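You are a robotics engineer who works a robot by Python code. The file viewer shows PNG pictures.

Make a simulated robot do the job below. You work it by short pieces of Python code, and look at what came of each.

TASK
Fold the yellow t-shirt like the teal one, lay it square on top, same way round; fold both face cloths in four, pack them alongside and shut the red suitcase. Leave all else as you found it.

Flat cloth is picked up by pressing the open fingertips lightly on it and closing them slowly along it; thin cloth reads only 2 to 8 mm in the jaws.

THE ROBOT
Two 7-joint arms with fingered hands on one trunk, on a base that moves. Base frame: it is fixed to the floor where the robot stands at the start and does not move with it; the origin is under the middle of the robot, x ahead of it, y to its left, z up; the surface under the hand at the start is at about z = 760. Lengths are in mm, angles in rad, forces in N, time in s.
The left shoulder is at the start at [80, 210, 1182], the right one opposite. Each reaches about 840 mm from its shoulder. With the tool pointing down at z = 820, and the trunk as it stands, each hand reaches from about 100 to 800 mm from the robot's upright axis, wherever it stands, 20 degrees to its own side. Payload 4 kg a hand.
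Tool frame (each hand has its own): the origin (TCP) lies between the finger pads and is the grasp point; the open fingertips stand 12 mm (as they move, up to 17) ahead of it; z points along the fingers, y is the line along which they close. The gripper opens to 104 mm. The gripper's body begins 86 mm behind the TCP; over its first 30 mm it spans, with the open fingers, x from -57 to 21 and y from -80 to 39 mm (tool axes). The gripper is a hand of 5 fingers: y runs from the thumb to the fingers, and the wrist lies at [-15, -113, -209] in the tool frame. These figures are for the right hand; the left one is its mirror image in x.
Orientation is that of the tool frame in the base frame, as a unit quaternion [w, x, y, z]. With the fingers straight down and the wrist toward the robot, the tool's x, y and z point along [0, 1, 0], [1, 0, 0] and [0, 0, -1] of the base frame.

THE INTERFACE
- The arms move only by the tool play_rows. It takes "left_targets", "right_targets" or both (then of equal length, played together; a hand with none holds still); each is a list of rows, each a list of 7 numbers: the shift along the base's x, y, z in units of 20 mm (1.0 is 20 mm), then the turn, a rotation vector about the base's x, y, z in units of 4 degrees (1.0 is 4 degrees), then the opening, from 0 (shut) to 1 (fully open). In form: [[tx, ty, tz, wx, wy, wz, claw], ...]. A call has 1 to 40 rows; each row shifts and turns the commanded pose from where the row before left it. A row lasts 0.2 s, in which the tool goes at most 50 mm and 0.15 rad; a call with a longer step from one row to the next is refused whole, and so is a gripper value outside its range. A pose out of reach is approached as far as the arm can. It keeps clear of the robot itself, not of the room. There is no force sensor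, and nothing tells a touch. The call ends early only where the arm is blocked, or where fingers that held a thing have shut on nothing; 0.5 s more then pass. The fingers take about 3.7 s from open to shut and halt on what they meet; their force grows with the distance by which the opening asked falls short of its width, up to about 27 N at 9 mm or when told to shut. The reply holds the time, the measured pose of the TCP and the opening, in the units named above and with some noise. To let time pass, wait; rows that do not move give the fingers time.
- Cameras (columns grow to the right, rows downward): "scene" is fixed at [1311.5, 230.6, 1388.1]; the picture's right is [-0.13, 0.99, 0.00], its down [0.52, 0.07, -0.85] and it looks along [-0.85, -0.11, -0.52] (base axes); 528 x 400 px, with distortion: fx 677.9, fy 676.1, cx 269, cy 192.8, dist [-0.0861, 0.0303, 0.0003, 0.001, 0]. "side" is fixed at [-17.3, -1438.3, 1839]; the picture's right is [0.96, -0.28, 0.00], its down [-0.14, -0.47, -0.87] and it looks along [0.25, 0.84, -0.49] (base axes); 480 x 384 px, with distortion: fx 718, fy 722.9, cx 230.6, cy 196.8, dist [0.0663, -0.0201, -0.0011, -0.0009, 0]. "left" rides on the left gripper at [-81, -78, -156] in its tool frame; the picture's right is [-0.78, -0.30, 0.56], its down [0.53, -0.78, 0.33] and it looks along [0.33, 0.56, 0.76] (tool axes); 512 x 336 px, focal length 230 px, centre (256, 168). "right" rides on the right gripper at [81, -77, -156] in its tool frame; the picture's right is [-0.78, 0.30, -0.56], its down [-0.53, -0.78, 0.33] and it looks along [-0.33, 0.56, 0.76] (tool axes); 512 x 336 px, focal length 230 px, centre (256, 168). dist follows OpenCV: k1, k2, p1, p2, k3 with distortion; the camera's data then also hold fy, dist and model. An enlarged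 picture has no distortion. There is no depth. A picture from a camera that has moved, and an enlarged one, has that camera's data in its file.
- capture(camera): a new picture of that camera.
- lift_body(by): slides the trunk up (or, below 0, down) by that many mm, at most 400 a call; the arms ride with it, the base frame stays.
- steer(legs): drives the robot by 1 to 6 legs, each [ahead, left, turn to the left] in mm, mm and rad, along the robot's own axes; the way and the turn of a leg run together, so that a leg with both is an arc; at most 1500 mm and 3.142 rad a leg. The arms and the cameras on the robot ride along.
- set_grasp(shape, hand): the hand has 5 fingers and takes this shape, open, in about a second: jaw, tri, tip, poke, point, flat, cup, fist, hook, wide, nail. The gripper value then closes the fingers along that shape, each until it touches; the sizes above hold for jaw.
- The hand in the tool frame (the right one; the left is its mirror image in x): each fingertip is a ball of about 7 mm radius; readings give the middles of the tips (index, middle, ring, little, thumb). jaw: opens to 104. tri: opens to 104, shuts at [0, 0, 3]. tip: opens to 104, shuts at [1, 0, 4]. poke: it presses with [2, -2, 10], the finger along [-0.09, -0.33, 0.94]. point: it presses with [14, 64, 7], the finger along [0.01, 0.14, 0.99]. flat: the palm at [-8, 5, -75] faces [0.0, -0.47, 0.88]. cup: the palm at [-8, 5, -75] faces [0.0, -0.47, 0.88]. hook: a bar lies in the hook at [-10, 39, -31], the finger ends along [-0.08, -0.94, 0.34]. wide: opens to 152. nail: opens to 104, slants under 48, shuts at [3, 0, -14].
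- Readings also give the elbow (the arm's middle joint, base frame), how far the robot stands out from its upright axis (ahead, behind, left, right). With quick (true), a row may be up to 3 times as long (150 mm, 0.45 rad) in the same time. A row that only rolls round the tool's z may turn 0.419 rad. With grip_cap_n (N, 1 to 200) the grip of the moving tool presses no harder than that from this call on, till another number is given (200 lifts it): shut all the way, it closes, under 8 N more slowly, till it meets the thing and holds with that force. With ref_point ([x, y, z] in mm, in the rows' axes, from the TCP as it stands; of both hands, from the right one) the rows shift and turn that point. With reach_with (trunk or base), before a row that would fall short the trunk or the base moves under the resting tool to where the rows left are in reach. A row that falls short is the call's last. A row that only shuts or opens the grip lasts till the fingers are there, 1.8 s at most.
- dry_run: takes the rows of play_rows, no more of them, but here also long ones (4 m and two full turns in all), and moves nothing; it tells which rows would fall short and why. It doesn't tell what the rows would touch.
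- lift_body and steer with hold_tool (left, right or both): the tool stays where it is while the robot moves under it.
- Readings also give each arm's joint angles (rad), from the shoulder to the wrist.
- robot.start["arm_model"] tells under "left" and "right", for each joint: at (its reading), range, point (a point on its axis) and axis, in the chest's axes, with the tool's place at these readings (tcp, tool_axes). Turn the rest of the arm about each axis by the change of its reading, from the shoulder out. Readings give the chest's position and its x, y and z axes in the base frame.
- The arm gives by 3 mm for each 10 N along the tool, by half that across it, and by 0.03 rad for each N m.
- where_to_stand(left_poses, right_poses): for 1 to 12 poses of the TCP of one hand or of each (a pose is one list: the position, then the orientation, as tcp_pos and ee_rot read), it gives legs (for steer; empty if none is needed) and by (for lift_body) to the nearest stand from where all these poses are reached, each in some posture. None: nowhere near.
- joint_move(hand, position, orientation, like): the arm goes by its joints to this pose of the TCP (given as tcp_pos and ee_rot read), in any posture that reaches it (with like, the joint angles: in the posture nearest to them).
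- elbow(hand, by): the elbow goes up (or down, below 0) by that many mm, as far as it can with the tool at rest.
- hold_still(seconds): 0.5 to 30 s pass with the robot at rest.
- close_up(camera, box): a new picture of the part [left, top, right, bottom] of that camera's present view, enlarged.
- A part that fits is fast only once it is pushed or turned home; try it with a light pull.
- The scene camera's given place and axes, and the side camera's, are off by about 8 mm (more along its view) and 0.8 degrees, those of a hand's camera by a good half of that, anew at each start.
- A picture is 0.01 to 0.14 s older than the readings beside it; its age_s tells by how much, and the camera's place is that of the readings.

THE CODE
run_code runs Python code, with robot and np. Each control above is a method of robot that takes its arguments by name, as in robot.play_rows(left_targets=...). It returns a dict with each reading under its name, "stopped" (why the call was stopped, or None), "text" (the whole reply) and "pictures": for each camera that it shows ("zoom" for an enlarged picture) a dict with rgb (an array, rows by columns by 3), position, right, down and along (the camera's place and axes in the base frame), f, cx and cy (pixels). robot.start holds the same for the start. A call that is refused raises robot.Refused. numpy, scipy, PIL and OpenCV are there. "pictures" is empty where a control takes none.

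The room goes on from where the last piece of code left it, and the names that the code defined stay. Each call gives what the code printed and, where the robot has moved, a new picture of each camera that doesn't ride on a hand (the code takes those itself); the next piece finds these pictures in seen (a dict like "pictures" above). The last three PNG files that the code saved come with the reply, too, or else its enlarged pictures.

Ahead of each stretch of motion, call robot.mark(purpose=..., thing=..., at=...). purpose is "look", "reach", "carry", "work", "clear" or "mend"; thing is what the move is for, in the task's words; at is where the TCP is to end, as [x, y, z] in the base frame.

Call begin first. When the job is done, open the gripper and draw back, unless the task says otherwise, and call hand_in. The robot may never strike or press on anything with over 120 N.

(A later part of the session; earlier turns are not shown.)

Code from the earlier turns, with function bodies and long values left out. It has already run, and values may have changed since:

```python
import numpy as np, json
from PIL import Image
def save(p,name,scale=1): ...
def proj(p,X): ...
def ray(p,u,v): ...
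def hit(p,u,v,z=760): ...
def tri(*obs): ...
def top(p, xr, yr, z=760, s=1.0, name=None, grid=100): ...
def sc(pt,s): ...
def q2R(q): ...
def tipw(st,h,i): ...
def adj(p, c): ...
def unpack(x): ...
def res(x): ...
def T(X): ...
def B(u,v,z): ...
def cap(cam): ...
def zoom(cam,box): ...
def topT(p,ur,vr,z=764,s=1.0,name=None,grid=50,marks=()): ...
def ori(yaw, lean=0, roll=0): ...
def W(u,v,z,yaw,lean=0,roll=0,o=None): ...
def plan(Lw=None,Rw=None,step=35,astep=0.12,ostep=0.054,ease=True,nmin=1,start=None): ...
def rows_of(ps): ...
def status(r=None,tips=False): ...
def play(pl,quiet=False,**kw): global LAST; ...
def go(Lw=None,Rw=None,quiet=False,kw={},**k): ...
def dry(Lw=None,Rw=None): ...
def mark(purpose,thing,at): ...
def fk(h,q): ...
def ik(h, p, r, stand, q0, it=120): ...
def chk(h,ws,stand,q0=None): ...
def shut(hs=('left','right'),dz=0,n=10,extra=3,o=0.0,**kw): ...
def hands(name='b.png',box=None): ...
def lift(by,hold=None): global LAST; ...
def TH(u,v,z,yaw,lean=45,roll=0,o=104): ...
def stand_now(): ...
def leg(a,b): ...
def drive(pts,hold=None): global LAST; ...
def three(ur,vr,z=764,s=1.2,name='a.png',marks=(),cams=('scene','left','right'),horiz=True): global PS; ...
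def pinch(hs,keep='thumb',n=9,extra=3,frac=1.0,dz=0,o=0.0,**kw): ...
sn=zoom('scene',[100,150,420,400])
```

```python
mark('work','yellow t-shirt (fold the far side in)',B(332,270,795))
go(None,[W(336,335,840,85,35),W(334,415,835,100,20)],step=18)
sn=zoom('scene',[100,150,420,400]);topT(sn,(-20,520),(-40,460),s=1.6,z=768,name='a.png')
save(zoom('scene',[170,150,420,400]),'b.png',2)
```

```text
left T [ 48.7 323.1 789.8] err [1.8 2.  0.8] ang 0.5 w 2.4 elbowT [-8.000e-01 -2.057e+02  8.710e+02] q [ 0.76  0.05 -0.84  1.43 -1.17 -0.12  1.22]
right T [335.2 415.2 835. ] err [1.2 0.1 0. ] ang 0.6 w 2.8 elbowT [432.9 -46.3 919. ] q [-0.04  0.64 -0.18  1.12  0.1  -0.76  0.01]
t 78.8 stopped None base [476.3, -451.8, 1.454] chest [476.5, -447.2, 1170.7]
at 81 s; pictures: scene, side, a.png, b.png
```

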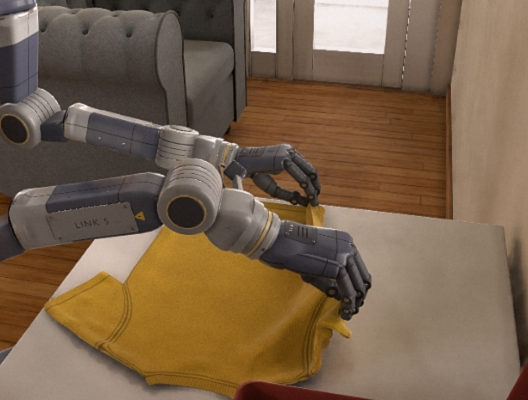

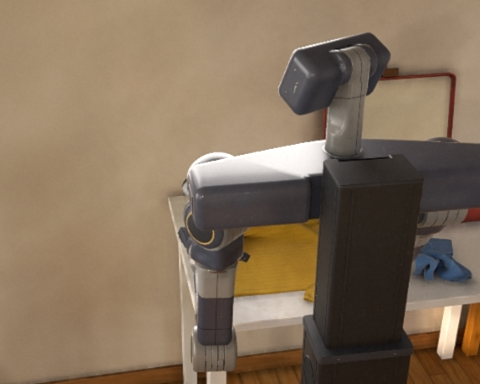

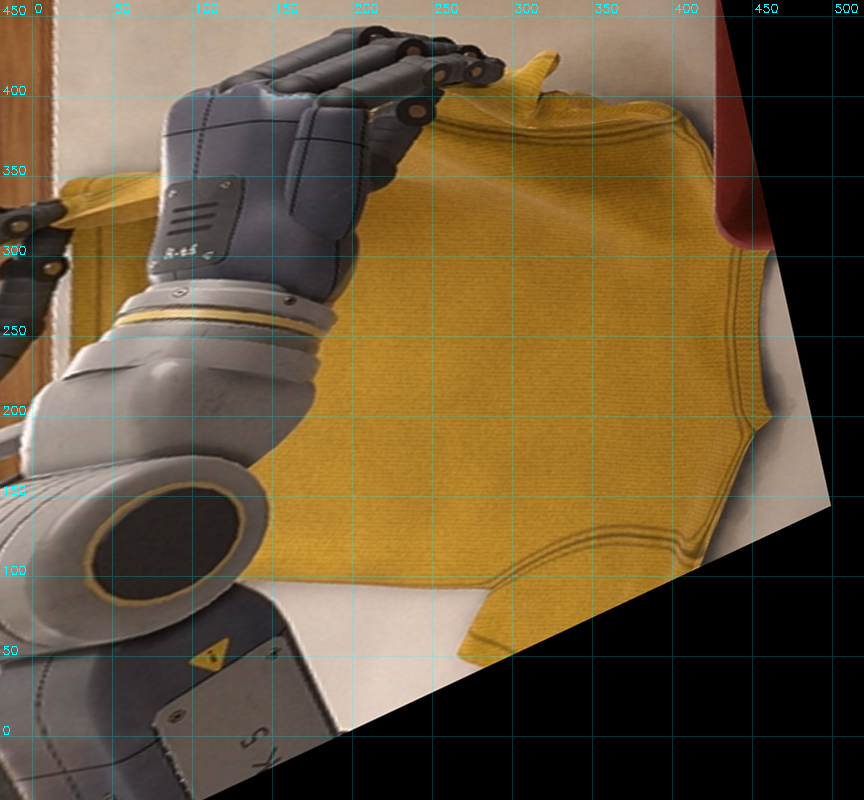

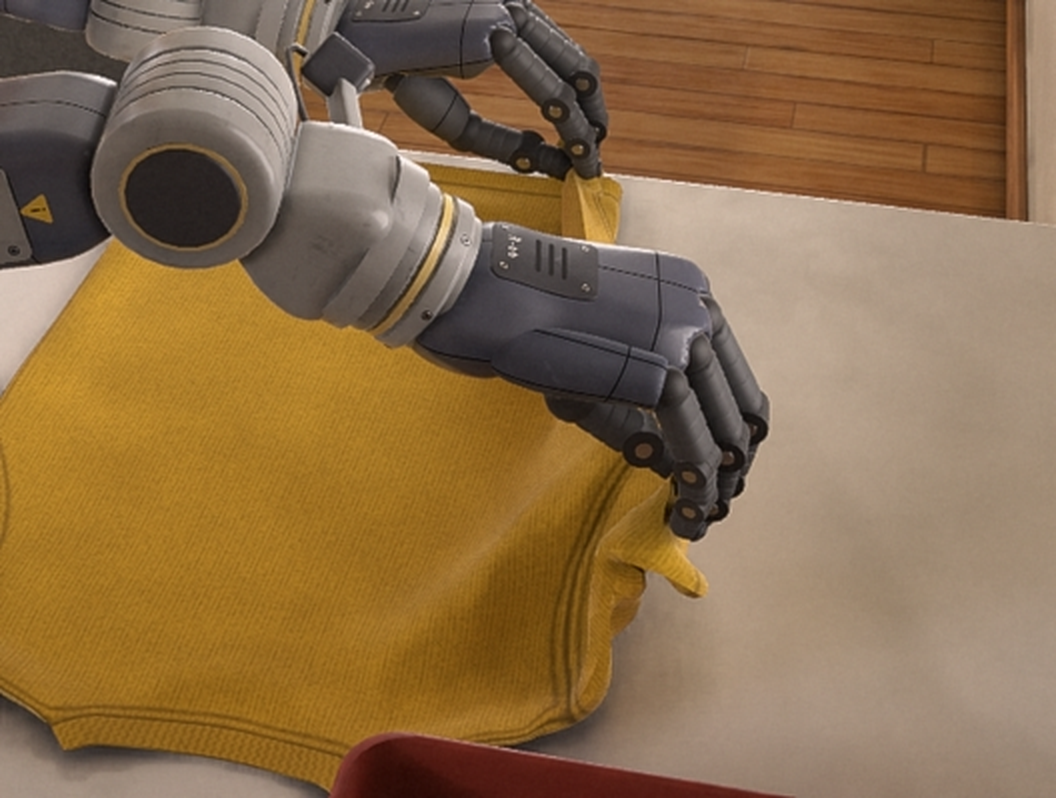

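```python
go(None,[W(336,380,822,92,30),W(338,320,815,84,40)],step=14)
sn=zoom('scene',[100,150,420,400]);topT(sn,(-20,520),(-40,460),s=1.6,z=768,name='a.png')
save(zoom('scene',[170,150,420,400]),'b.png',2);hands('c.png')
```

```text
left T [ 48.4 323.1 789.7] err [1.5 2.  0.7] ang 0.4 w 2.4 elbowT [  -1.9 -204.8  871. ] q [ 0.76  0.06 -0.84  1.43 -1.17 -0.12  1.22]
right T [339.2 319.5 815.2] err [ 1.1 -0.6  0.2] ang 0.6 w 2.6 elbowT [ 423.2 -187.7  871. ] q [-0.36  0.15  0.01  1.47 -1.   -0.5   1.04]
t 86.3 stopped None base [476.3, -451.8, 1.454] chest [476.3, -447.9, 1170.7]
at 89 s; pictures: scene, side, a.png, b.png, c.png
```

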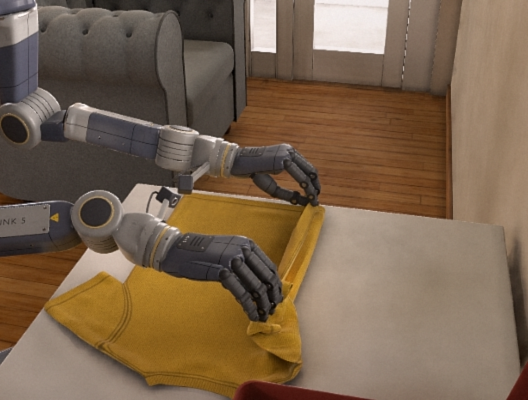

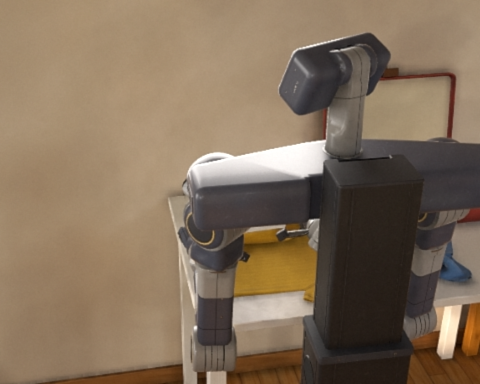

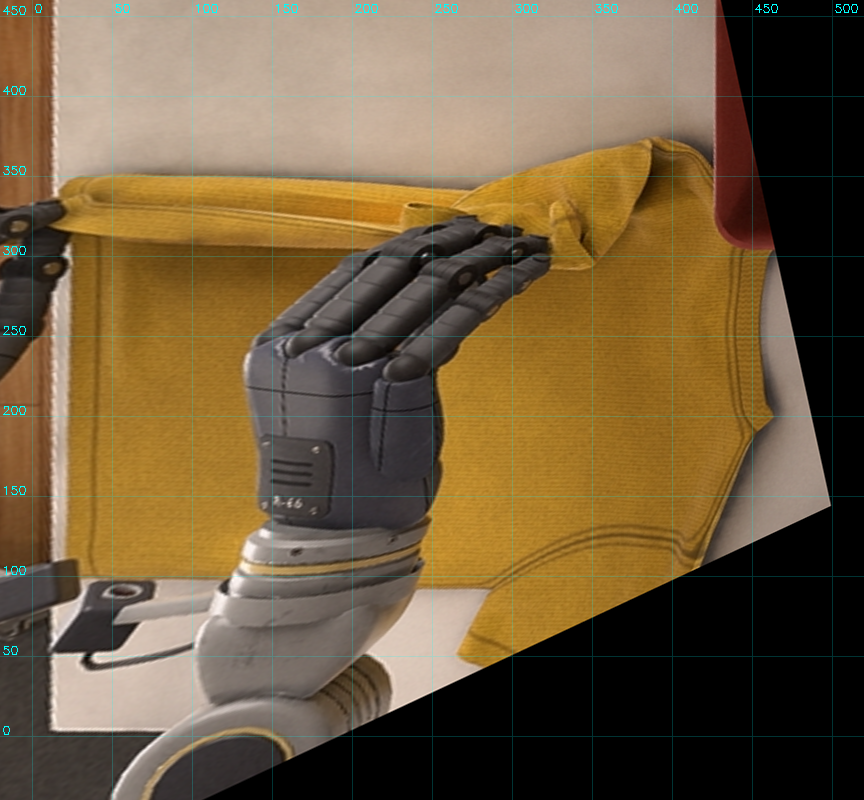

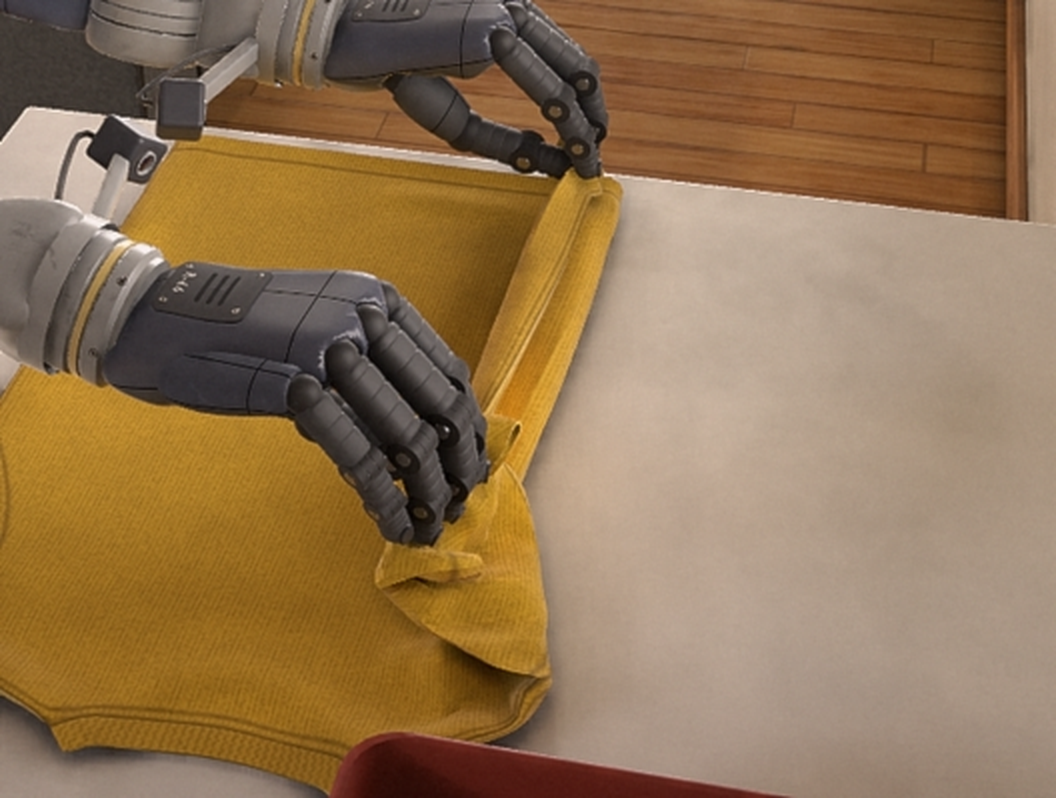

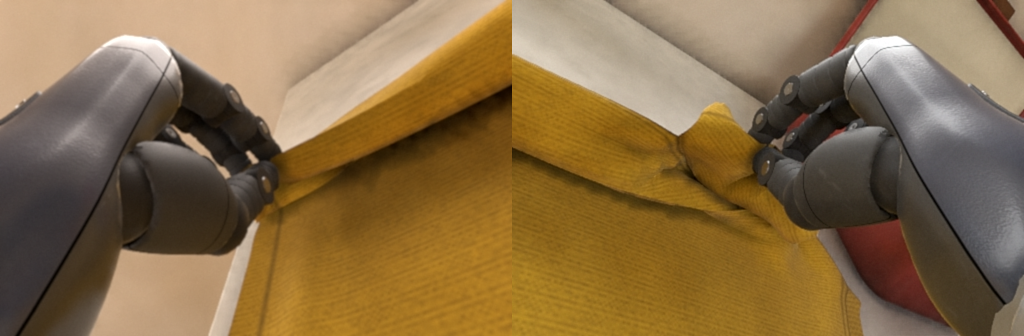

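```python
go(None,[W(337,286,796,80,45)],step=12)
sn=zoom('scene',[100,150,420,400]);topT(sn,(-20,520),(-40,460),s=1.6,z=768,name='a.png')
save(zoom('scene',[170,150,420,400]),'b.png',2)
```

```text
left T [ 48.4 323.  789.7] err [1.5 1.9 0.7] ang 0.5 w 2.4 elbowT [  -1.9 -204.8  871. ] q [ 0.76  0.06 -0.84  1.43 -1.17 -0.12  1.22]
right T [338.6 286.3 796.5] err [1.6 0.2 0.5] ang 0.5 w 2.6 elbowT [ 434.8 -216.8  870. ] q [-0.42  0.04 -0.03  1.45 -1.44 -0.59  1.51]
t 94.4 stopped None base [476.3, -451.8, 1.454] chest [476.3, -448.1, 1170.7]
at 96 s; pictures: scene, side, a.png, b.png
```

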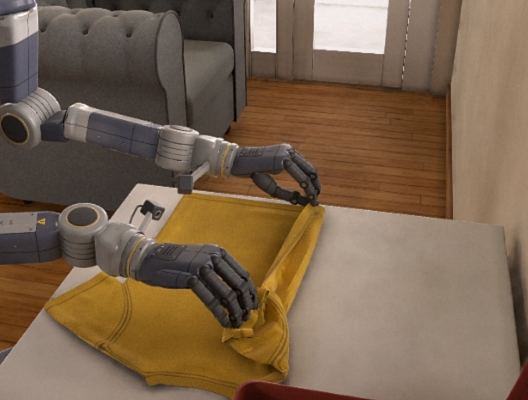

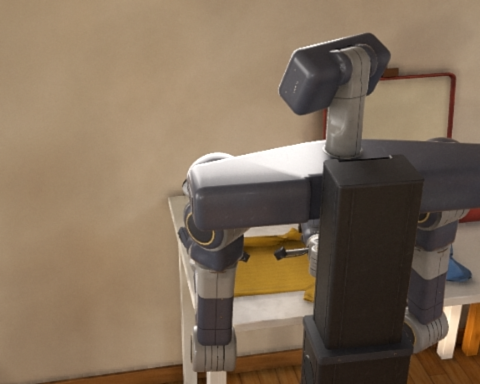

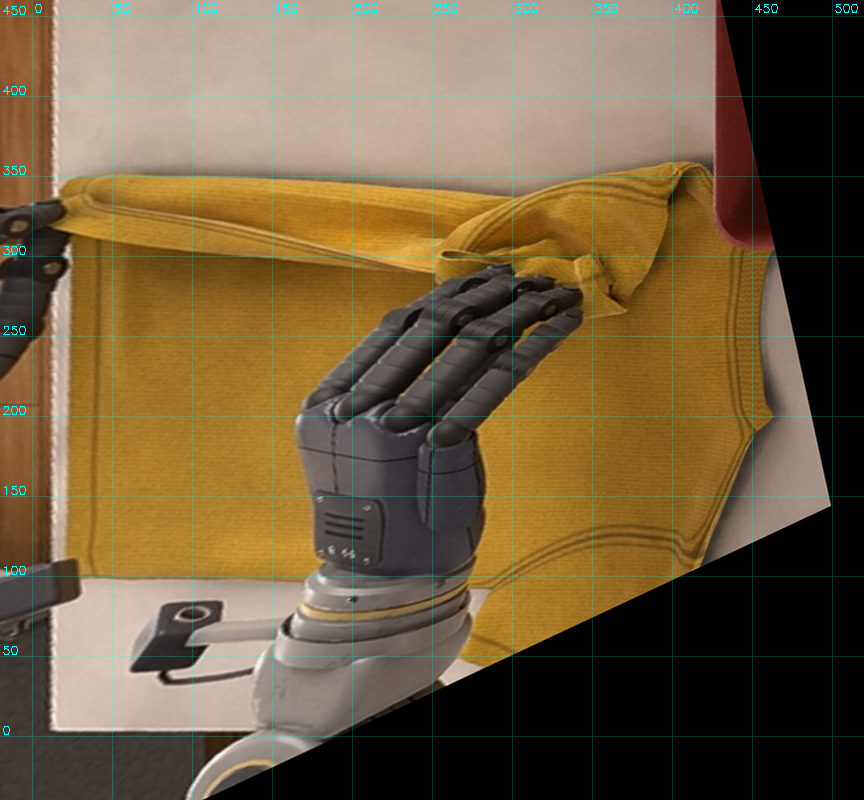

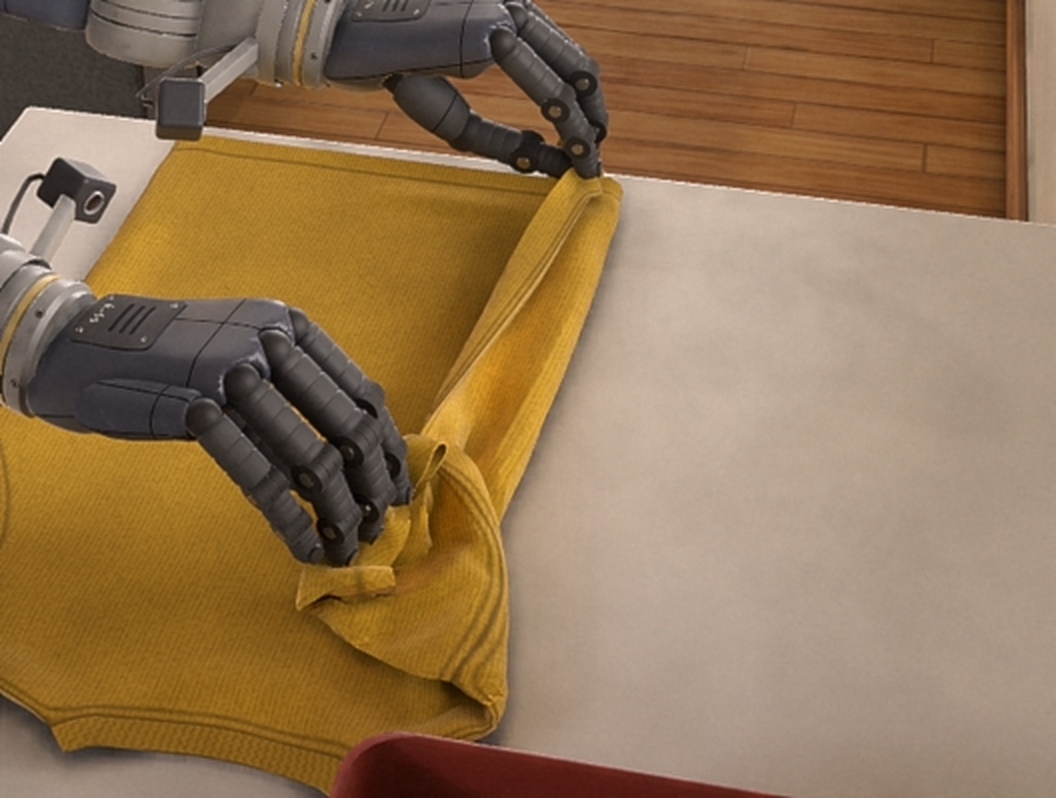

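```python
go(None,[W(337,276,796,80,42),W(337,268,799,80,35,o=24),W(335,235,812,82,25,o=40),W(335,225,850,85,10,o=50)],step=14)
sn=zoom('scene',[100,150,420,400]);topT(sn,(-20,520),(-40,460),s=1.6,z=768,name='a.png')
save(zoom('scene',[170,150,420,400]),'b.png',2);save(cap('right'),'c.png',2)
```

```text
left T [ 48.4 323.  789.8] err [1.5 1.9 0.8] ang 0.4 w 2.4 elbowT [  -1.9 -204.8  871. ] q [ 0.76  0.06 -0.84  1.43 -1.17 -0.12  1.22]
right T [336.4 225.  851. ] err [ 1.4 -0.1  1. ] ang 0.3 w 49.2 elbowT [ 416.2 -165.2  874. ] q [-0.36  0.23  0.01  1.85 -0.3  -1.32  0.36]
t 102.9 stopped None base [476.3, -451.8, 1.454] chest [476.3, -448.0, 1170.7]
at 106 s; pictures: scene, side, a.png, b.png, c.png
```

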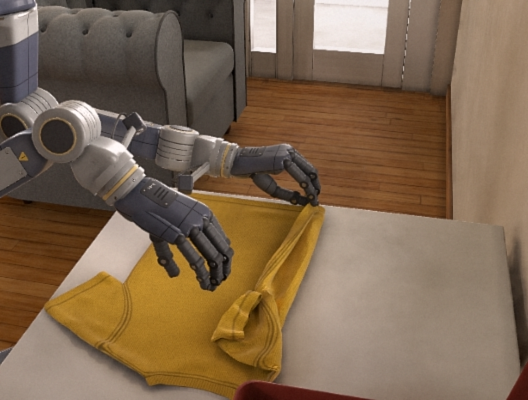

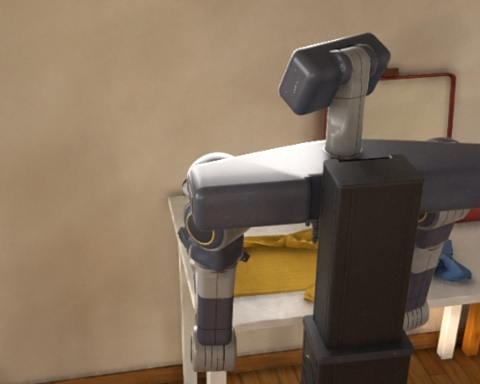

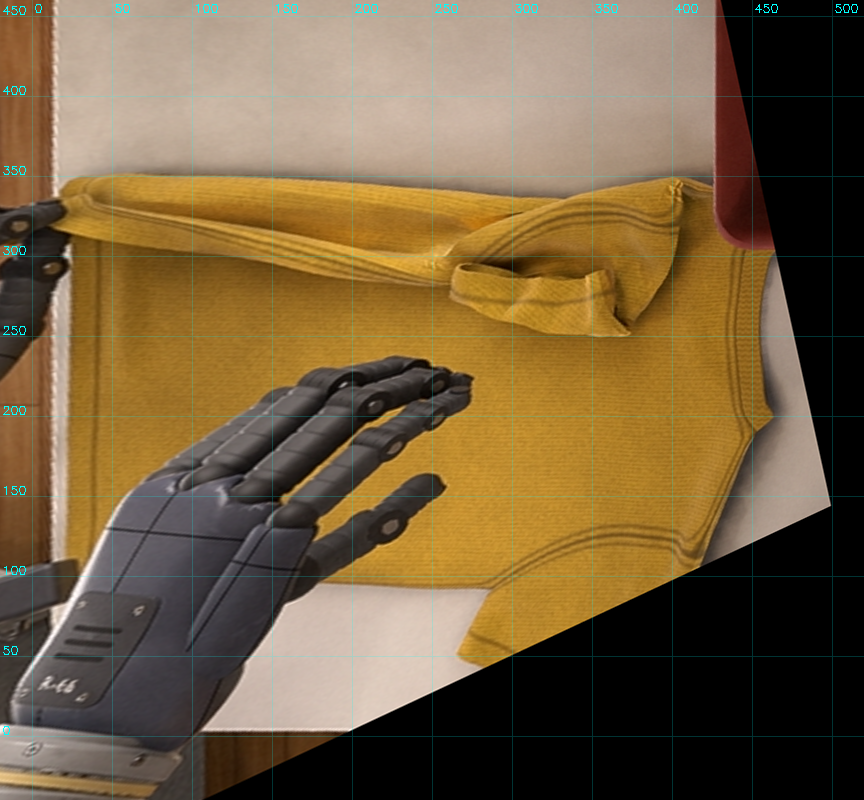

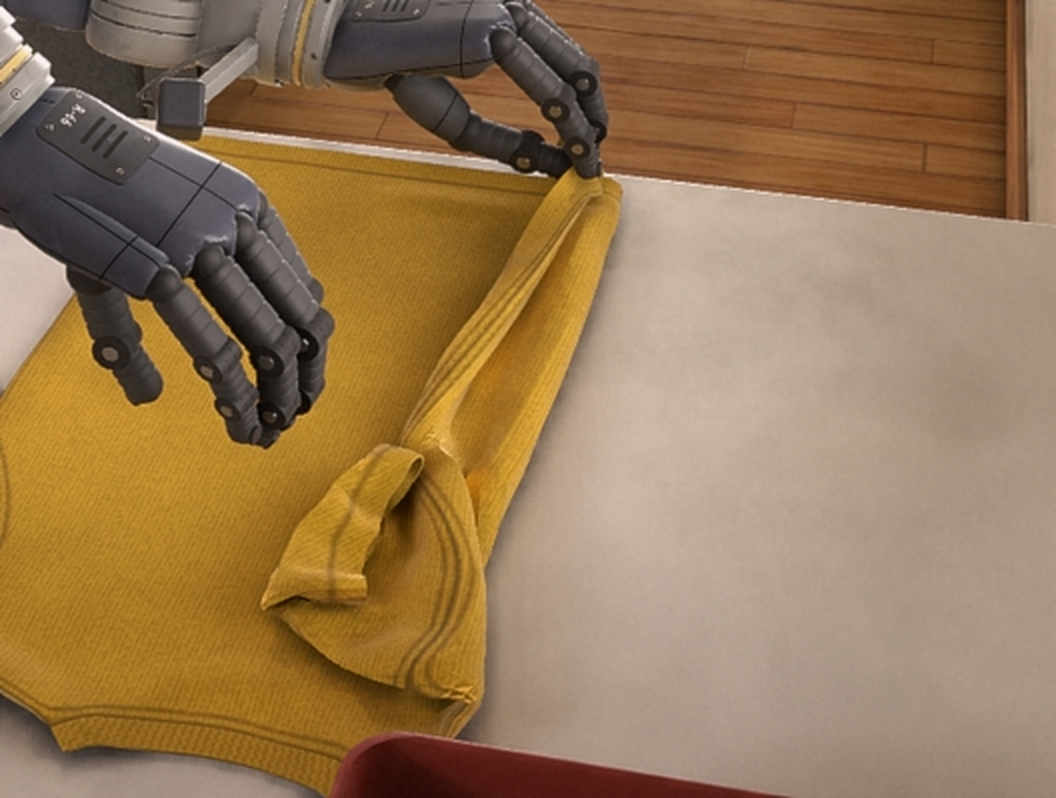

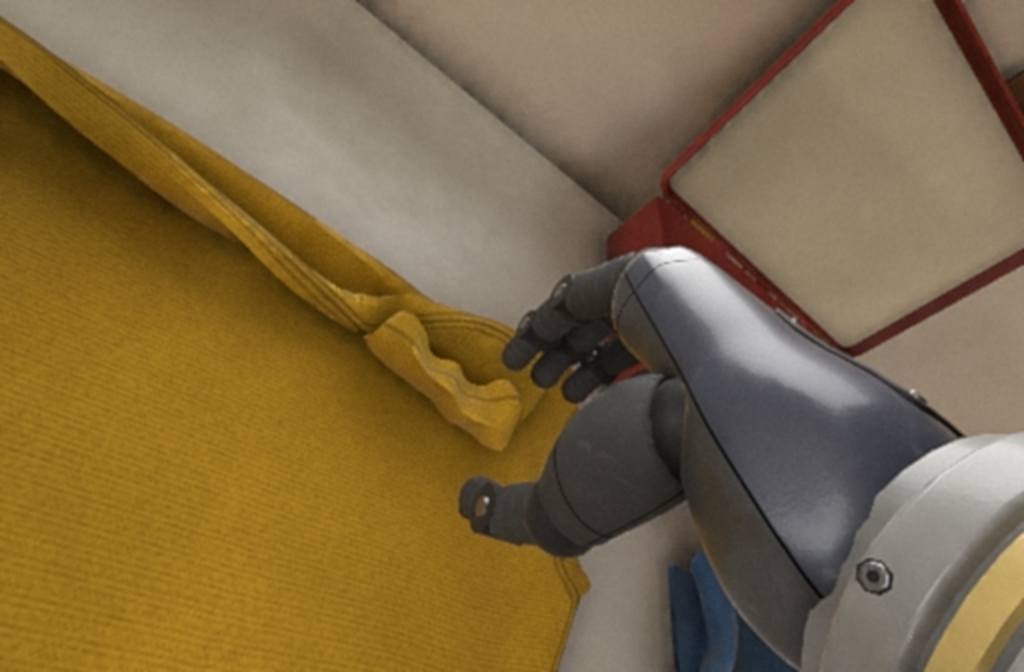

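```python
def FG(h,u,v,z,yaw,lean=-15,roll=0,o=70):
    r=ori(yaw,lean,roll); return (B(u,v,z)-r.apply([-8 if h=='right' else 8,o/2+7.5,4]),r,o/104)
mark('work','yellow t-shirt (smooth the folded sleeve)',FG('right',325,180,776,85))
go(None,[FG('right',338,316,830,85),FG('right',338,318,781,85)],step=22,quiet=True)
go(None,[FG('right',334,270,778,85),FG('right',325,180,776,85),FG('right',320,165,830,85)],step=16)
sn=zoom('scene',[100,150,420,400]);topT(sn,(-20,520),(-40,460),s=1.6,z=768,name='a.png')
save(zoom('scene',[170,150,420,400]),'b.png',2);save(cap('right'),'c.png',2)
```

```text
left T [ 48.3 323.  789.7] err [1.4 1.9 0.7] ang 0.4 w 2.4 elbowT [  -1.9 -204.8  871. ] q [ 0.76  0.06 -0.84  1.43 -1.17 -0.12  1.22]
right T [310.  126.7 845.8] err [1.5 0.8 0.9] ang 0.2 w 69.4 elbowT [ 403.2 -142.3  879. ] q [-0.42  0.31  0.02  1.91 -0.18 -1.87  0.38]
t 111.9 stopped None base [476.3, -451.8, 1.454] chest [476.2, -447.9, 1170.7]
at 114 s; pictures: scene, side, a.png, b.png, c.png
```

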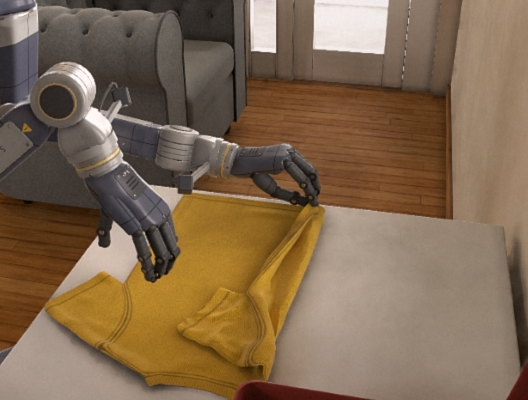

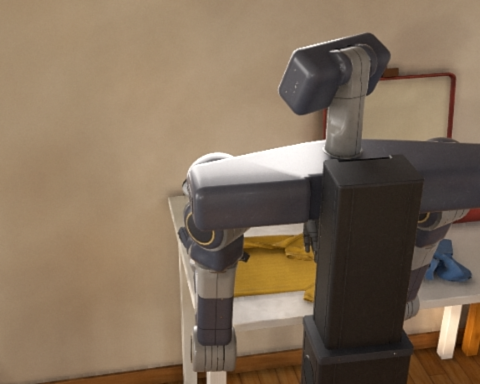

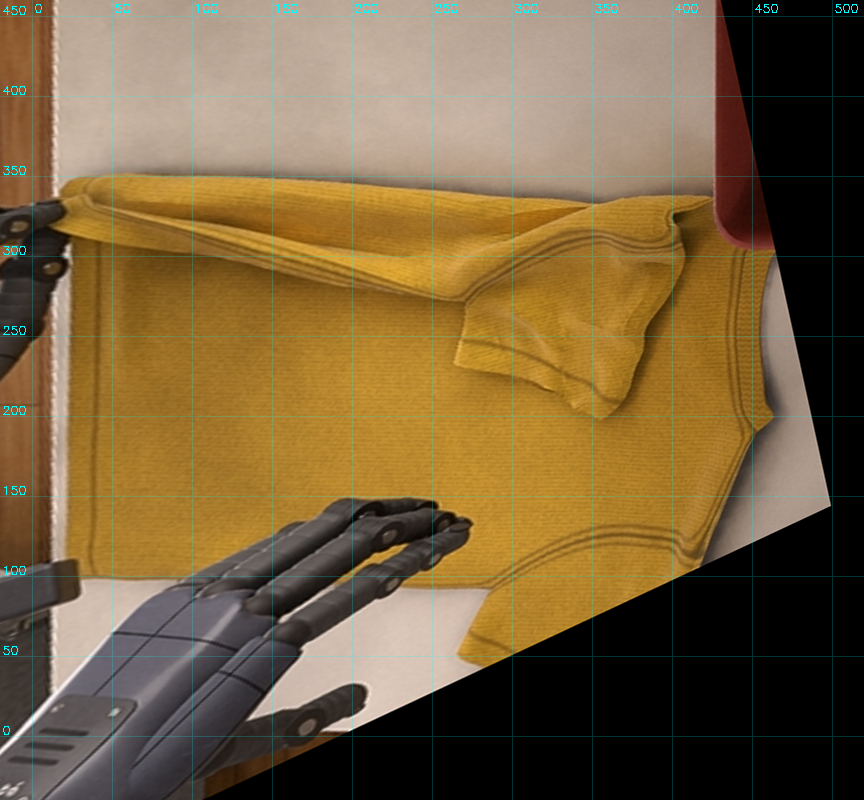

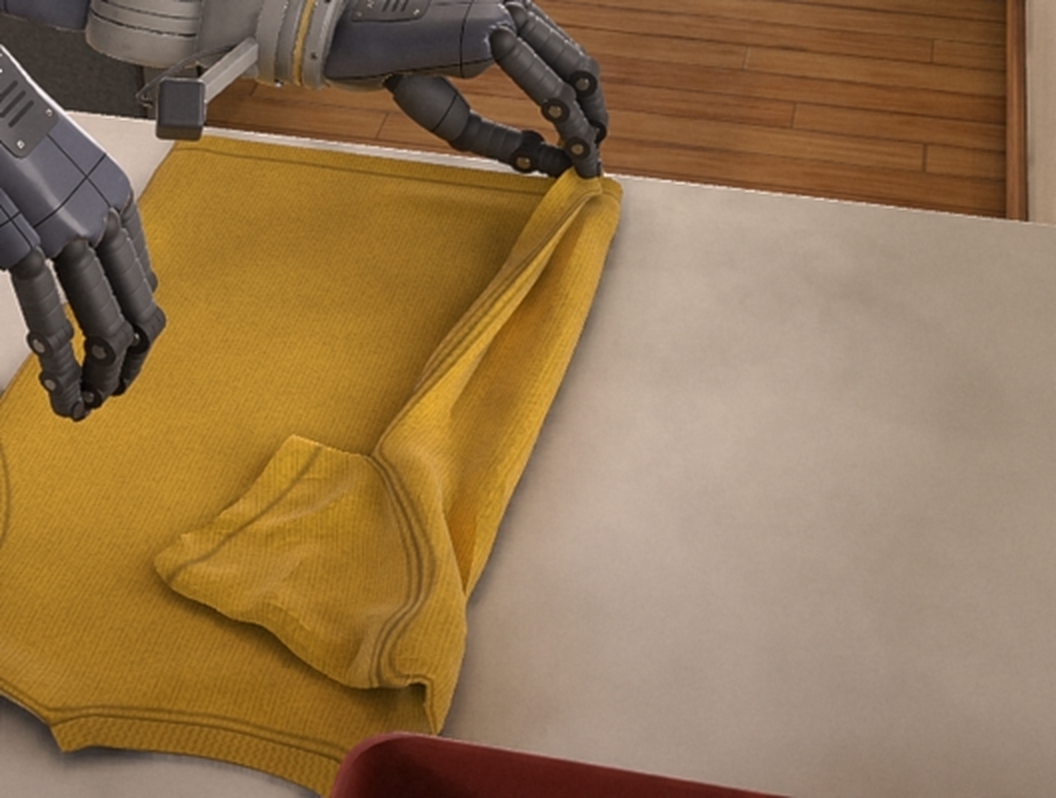

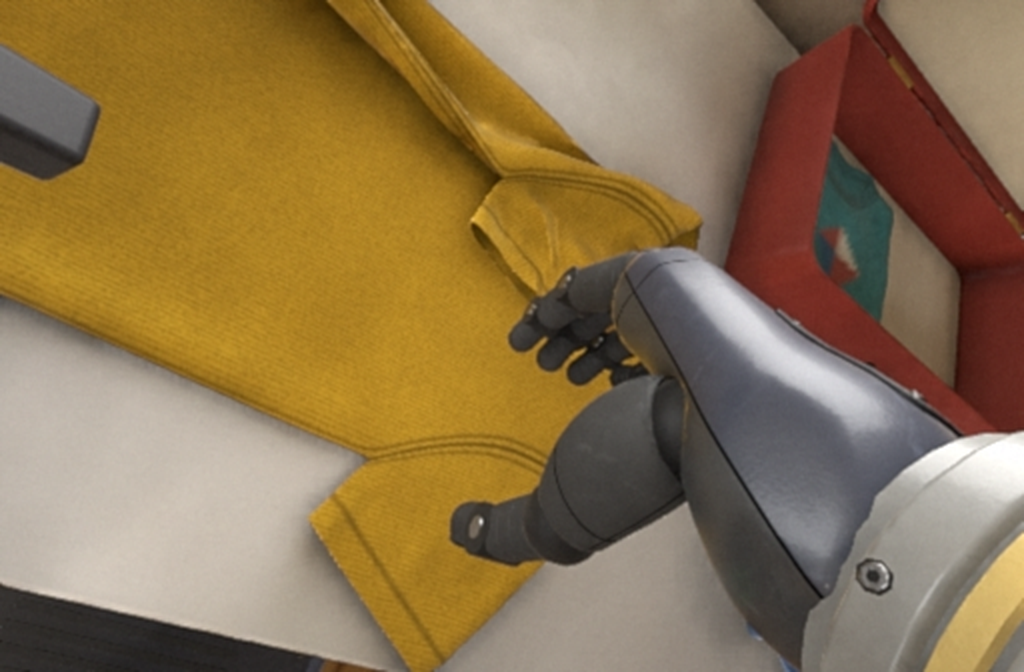

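```python
go([W(47,316,789,90,43),W(47,308,793,90,38,o=22),W(48,280,803,90,28,o=36),W(52,285,835,90,0,o=60)],step=14)
sn=zoom('scene',[100,150,420,400]);topT(sn,(-20,520),(-40,460),s=1.6,z=768,name='a.png')
save(zoom('scene',[170,150,420,400]),'b.png',2);save(cap('left'),'c.png',2)
```

```text
left T [ 53.  286.9 835.4] err [1.2 1.8 0.4] ang 0.5 w 58.4 elbowT [-110.7  -62.7  931. ] q [ 0.67  0.68 -1.04  1.6   0.31 -1.34  0.5 ]
right T [310.1 126.8 845.4] err [1.6 0.9 0.5] ang 0.2 w 69.4 elbowT [ 403.2 -142.3  879. ] q [-0.42  0.31  0.02  1.91 -0.18 -1.87  0.38]
t 117.4 stopped None base [476.3, -451.8, 1.454] chest [476.1, -447.3, 1170.2]
at 117 s; pictures: scene, side, a.png, b.png, c.png
```

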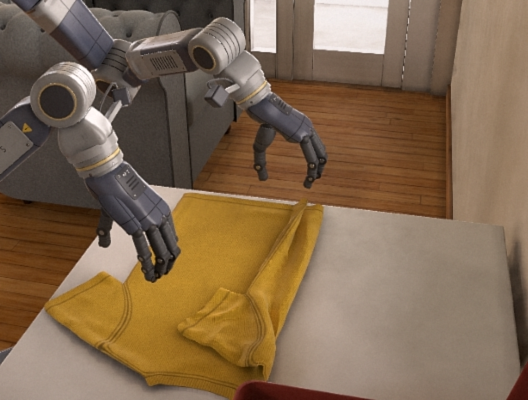

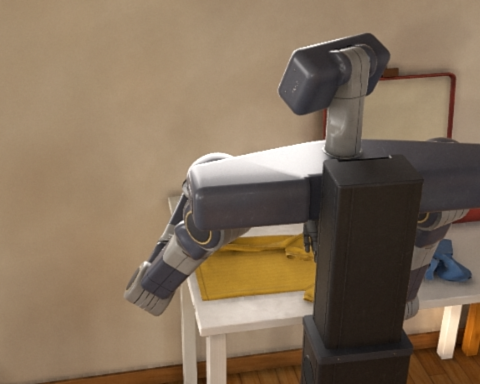

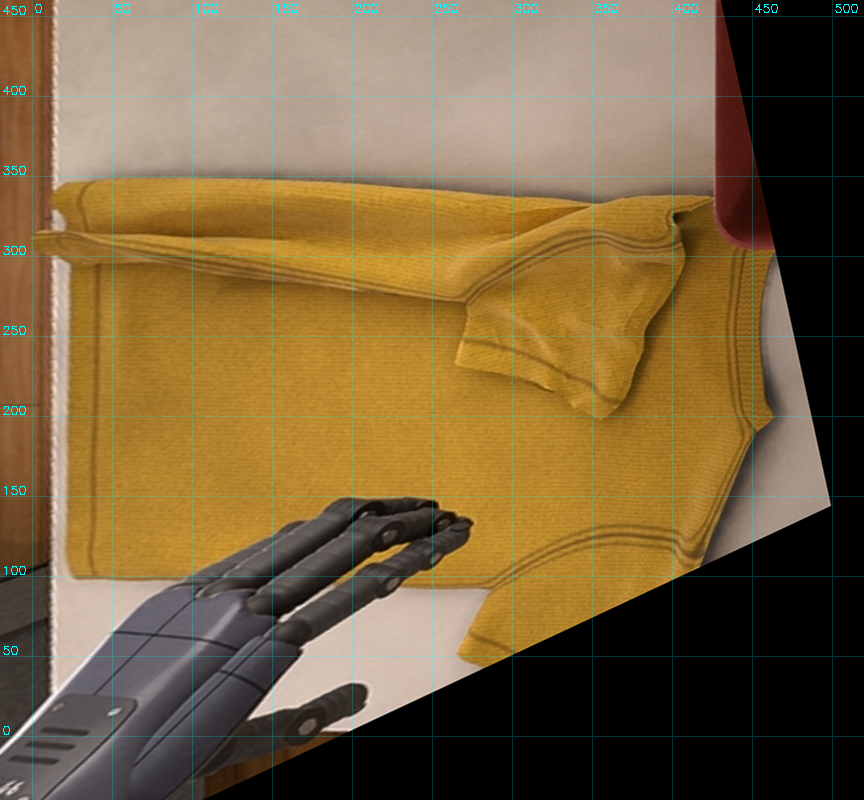

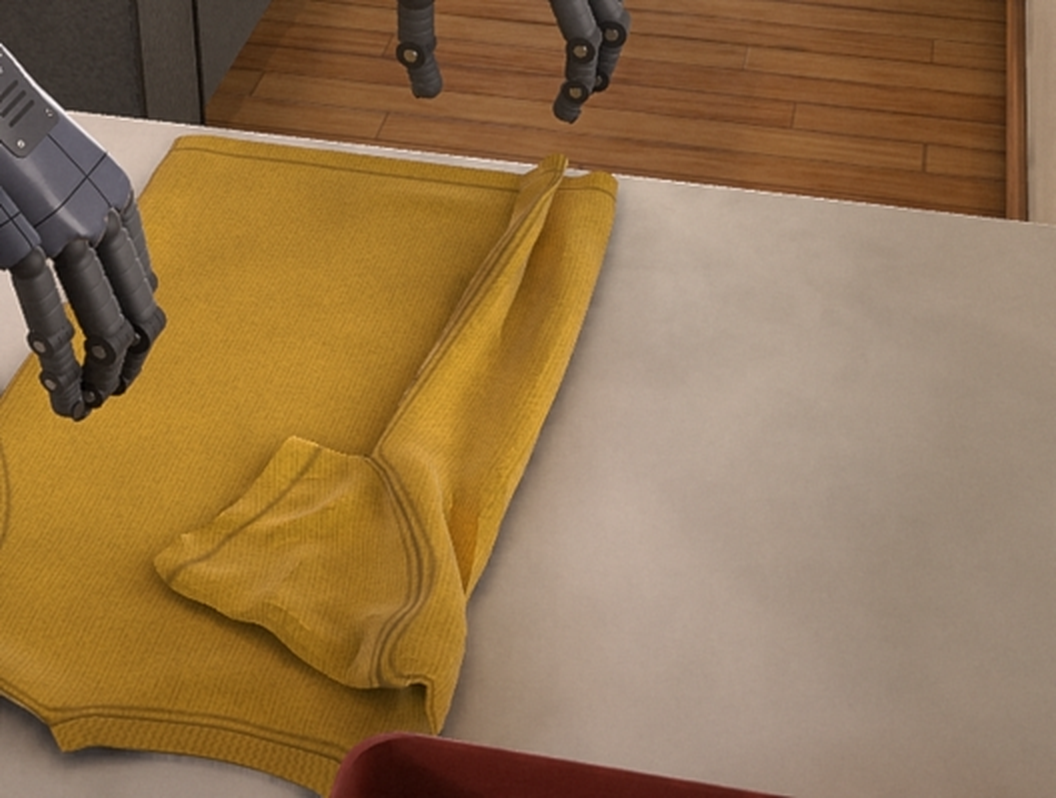

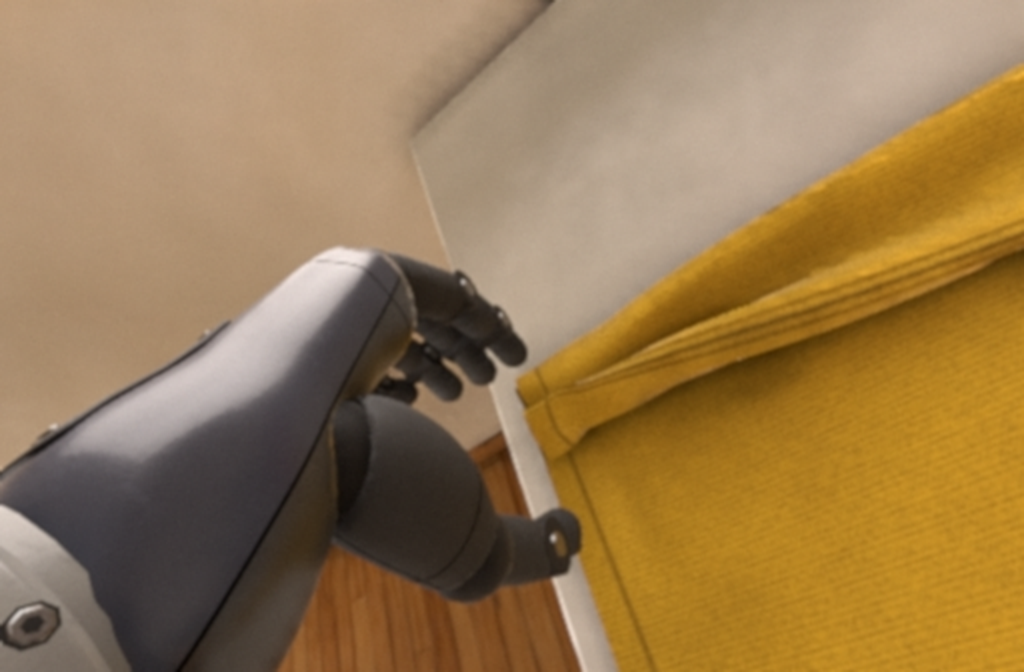

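```python
mark('work','yellow t-shirt (smooth the folded edge)',FG('left',52,255,775,90))
go([FG('left',52,333,800,90,o=60),FG('left',52,331,778,90,o=60),FG('left',52,300,776,90,o=60),FG('left',52,255,775,90,o=60),FG('left',52,225,820,90,-8,o=50)],step=14)
sn=zoom('scene',[100,150,420,400]);topT(sn,(-20,520),(-40,460),s=1.6,z=766,name='a.png')
save(zoom('scene',[170,150,420,400]),'b.png',2)
```

```text
left T [ 61.2 195.1 829.4] err [1.3 1.6 0.9] ang 0.5 w 50.0 elbowT [-103.  -105.2  908. ] q [ 0.8   0.54 -1.14  1.84  0.29 -1.58  0.5 ]
right T [310.1 126.7 845.4] err [1.6 0.8 0.5] ang 0.2 w 69.4 elbowT [ 403.2 -142.3  879. ] q [-0.42  0.32  0.02  1.91 -0.18 -1.87  0.38]
t 120.7 stopped None base [476.3, -451.8, 1.454] chest [476.0, -447.7, 1170.1]
at 121 s; pictures: scene, side, a.png, b.png
```

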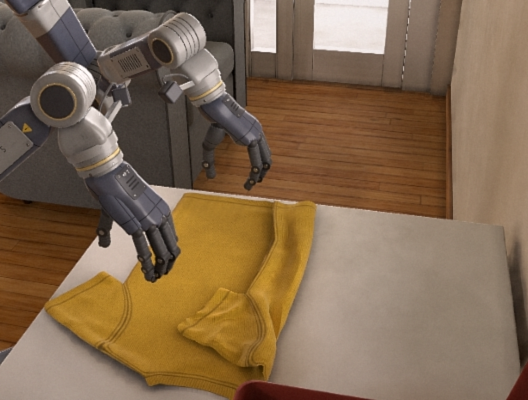

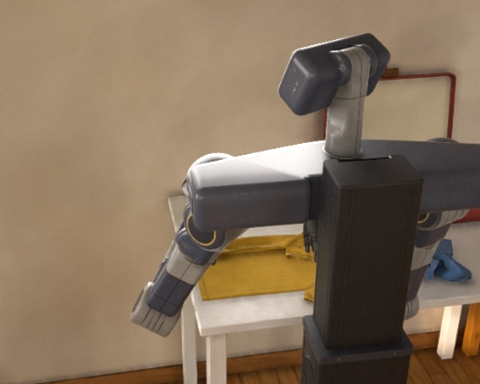

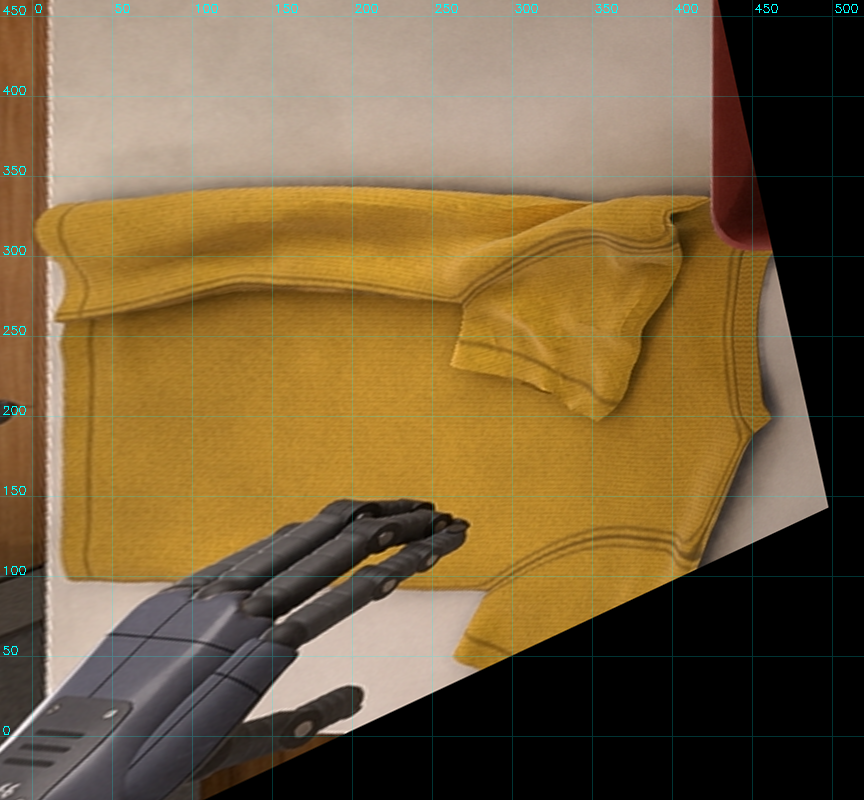

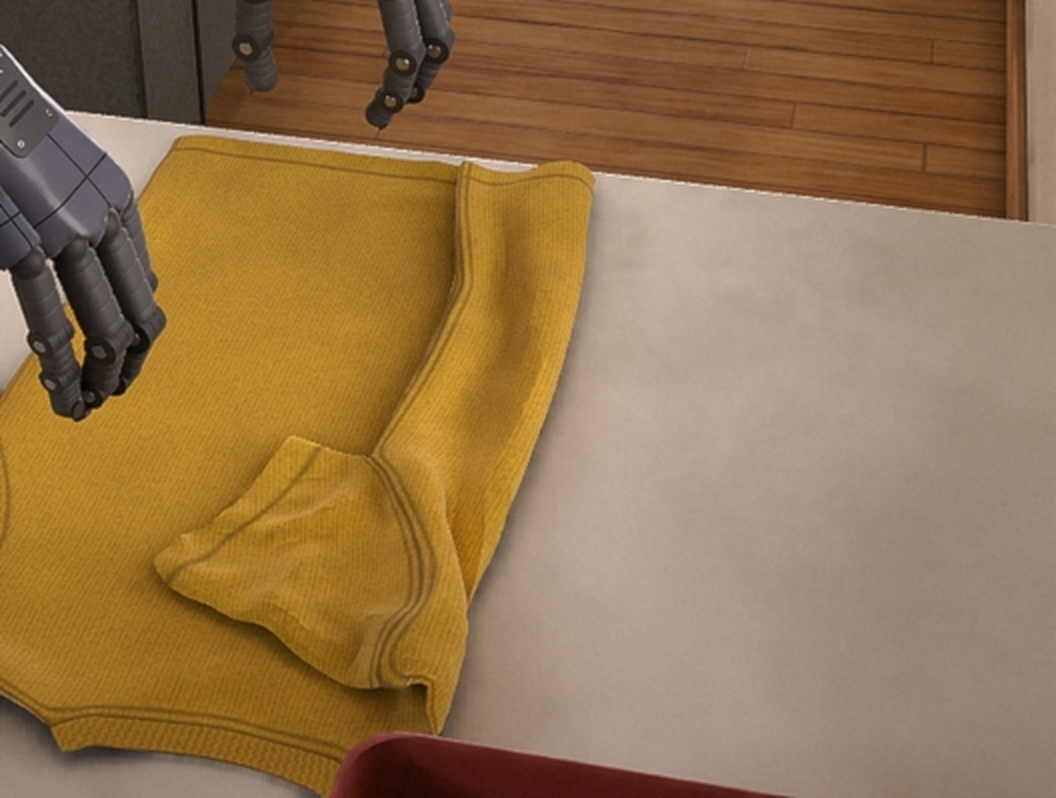

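```python
mark('reach','yellow t-shirt (near hem corner and sleeve)',B(48,118,770))
go([W(48,122,795,90,o=30)],[W(318,46,795,64,o=34)],step=30)
PS={c:cap(c) for c in('left','right')}
a=topT(PS['left'],(0,200),(30,230),s=2.5,marks=[(48,122)]);b=topT(PS['right'],(220,420),(-30,170),s=2.5,marks=[(318,46)])
Image.fromarray(np.hstack([a,b])).save('a.png')
```

```text
left T [ 48.7 124.6 794.9] err [ 0.9  2.5 -0.1] ang 0.5 w 29.8 elbowT [ 119.9 -254.4  896. ] q [ 1.26 -0.38 -1.09  2.09 -0.17 -1.27 -0.29]
right T [319.7  46.9 795.7] err [1.7 0.7 0.7] ang 0.5 w 32.4 elbowT [ 469.8 -260.9  877. ] q [-0.63 -0.14 -0.18  2.09 -0.63 -1.67  1.08]
t 123.5 stopped None base [476.3, -451.8, 1.454] chest [476.6, -448.8, 1170.5]
at 124 s; pictures: scene, side, a.png
```

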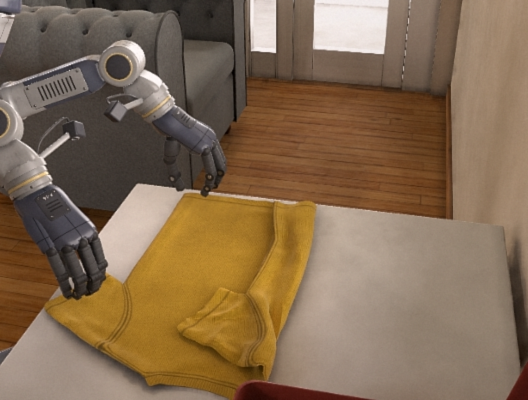

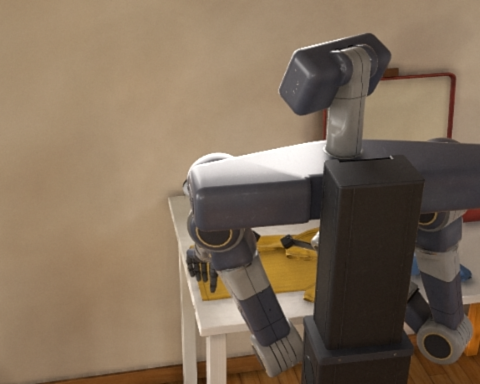

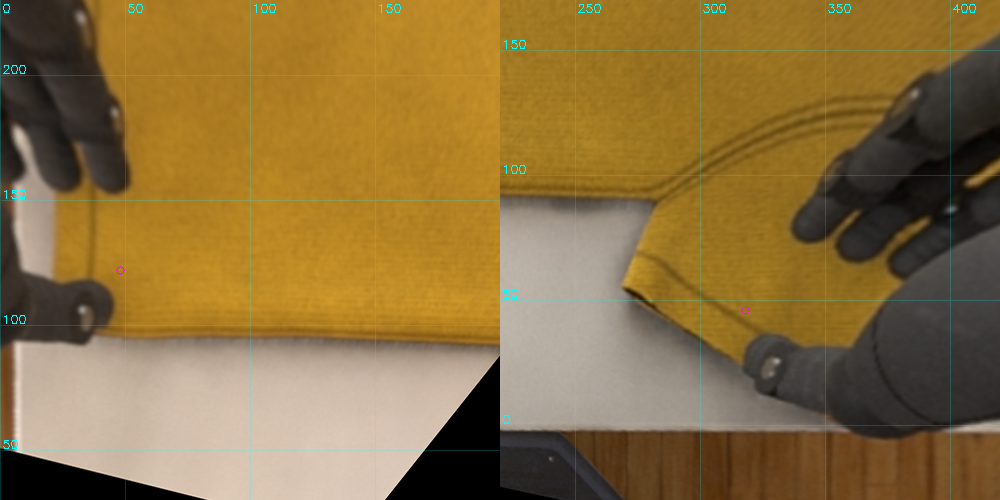

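```python
go([W(46,118,769.5,90)],[W(329,47,769.5,62)],step=12,quiet=True)
pinch(('left','right'),keep='fingers');status();hands()
sn=zoom('scene',[20,150,360,400]);topT(sn,(-20,520),(-40,460),s=1.6,z=766,name='a.png')
```

```text
left T [ 46.5 131.7 773.7] err [0.7 1.6 4.2] ang 0.3 w 4.4 elbowT [ 117.9 -255.6  895. ] q [ 1.24 -0.38 -1.03  2.01 -0.14 -1.18 -0.3 ]
right T [336.6  59.4 772.7] err [ 1.1 -0.   3.2] ang 0.5 w 6.0 elbowT [ 471.6 -270.8  879. ] q [-0.58 -0.18 -0.12  2.03 -0.61 -1.56  1.08]
t 127.9 stopped None base [476.3, -451.7, 1.454] chest [476.6, -450.2, 1170.6]
at 128 s; pictures: scene, side, b.png, a.png
```

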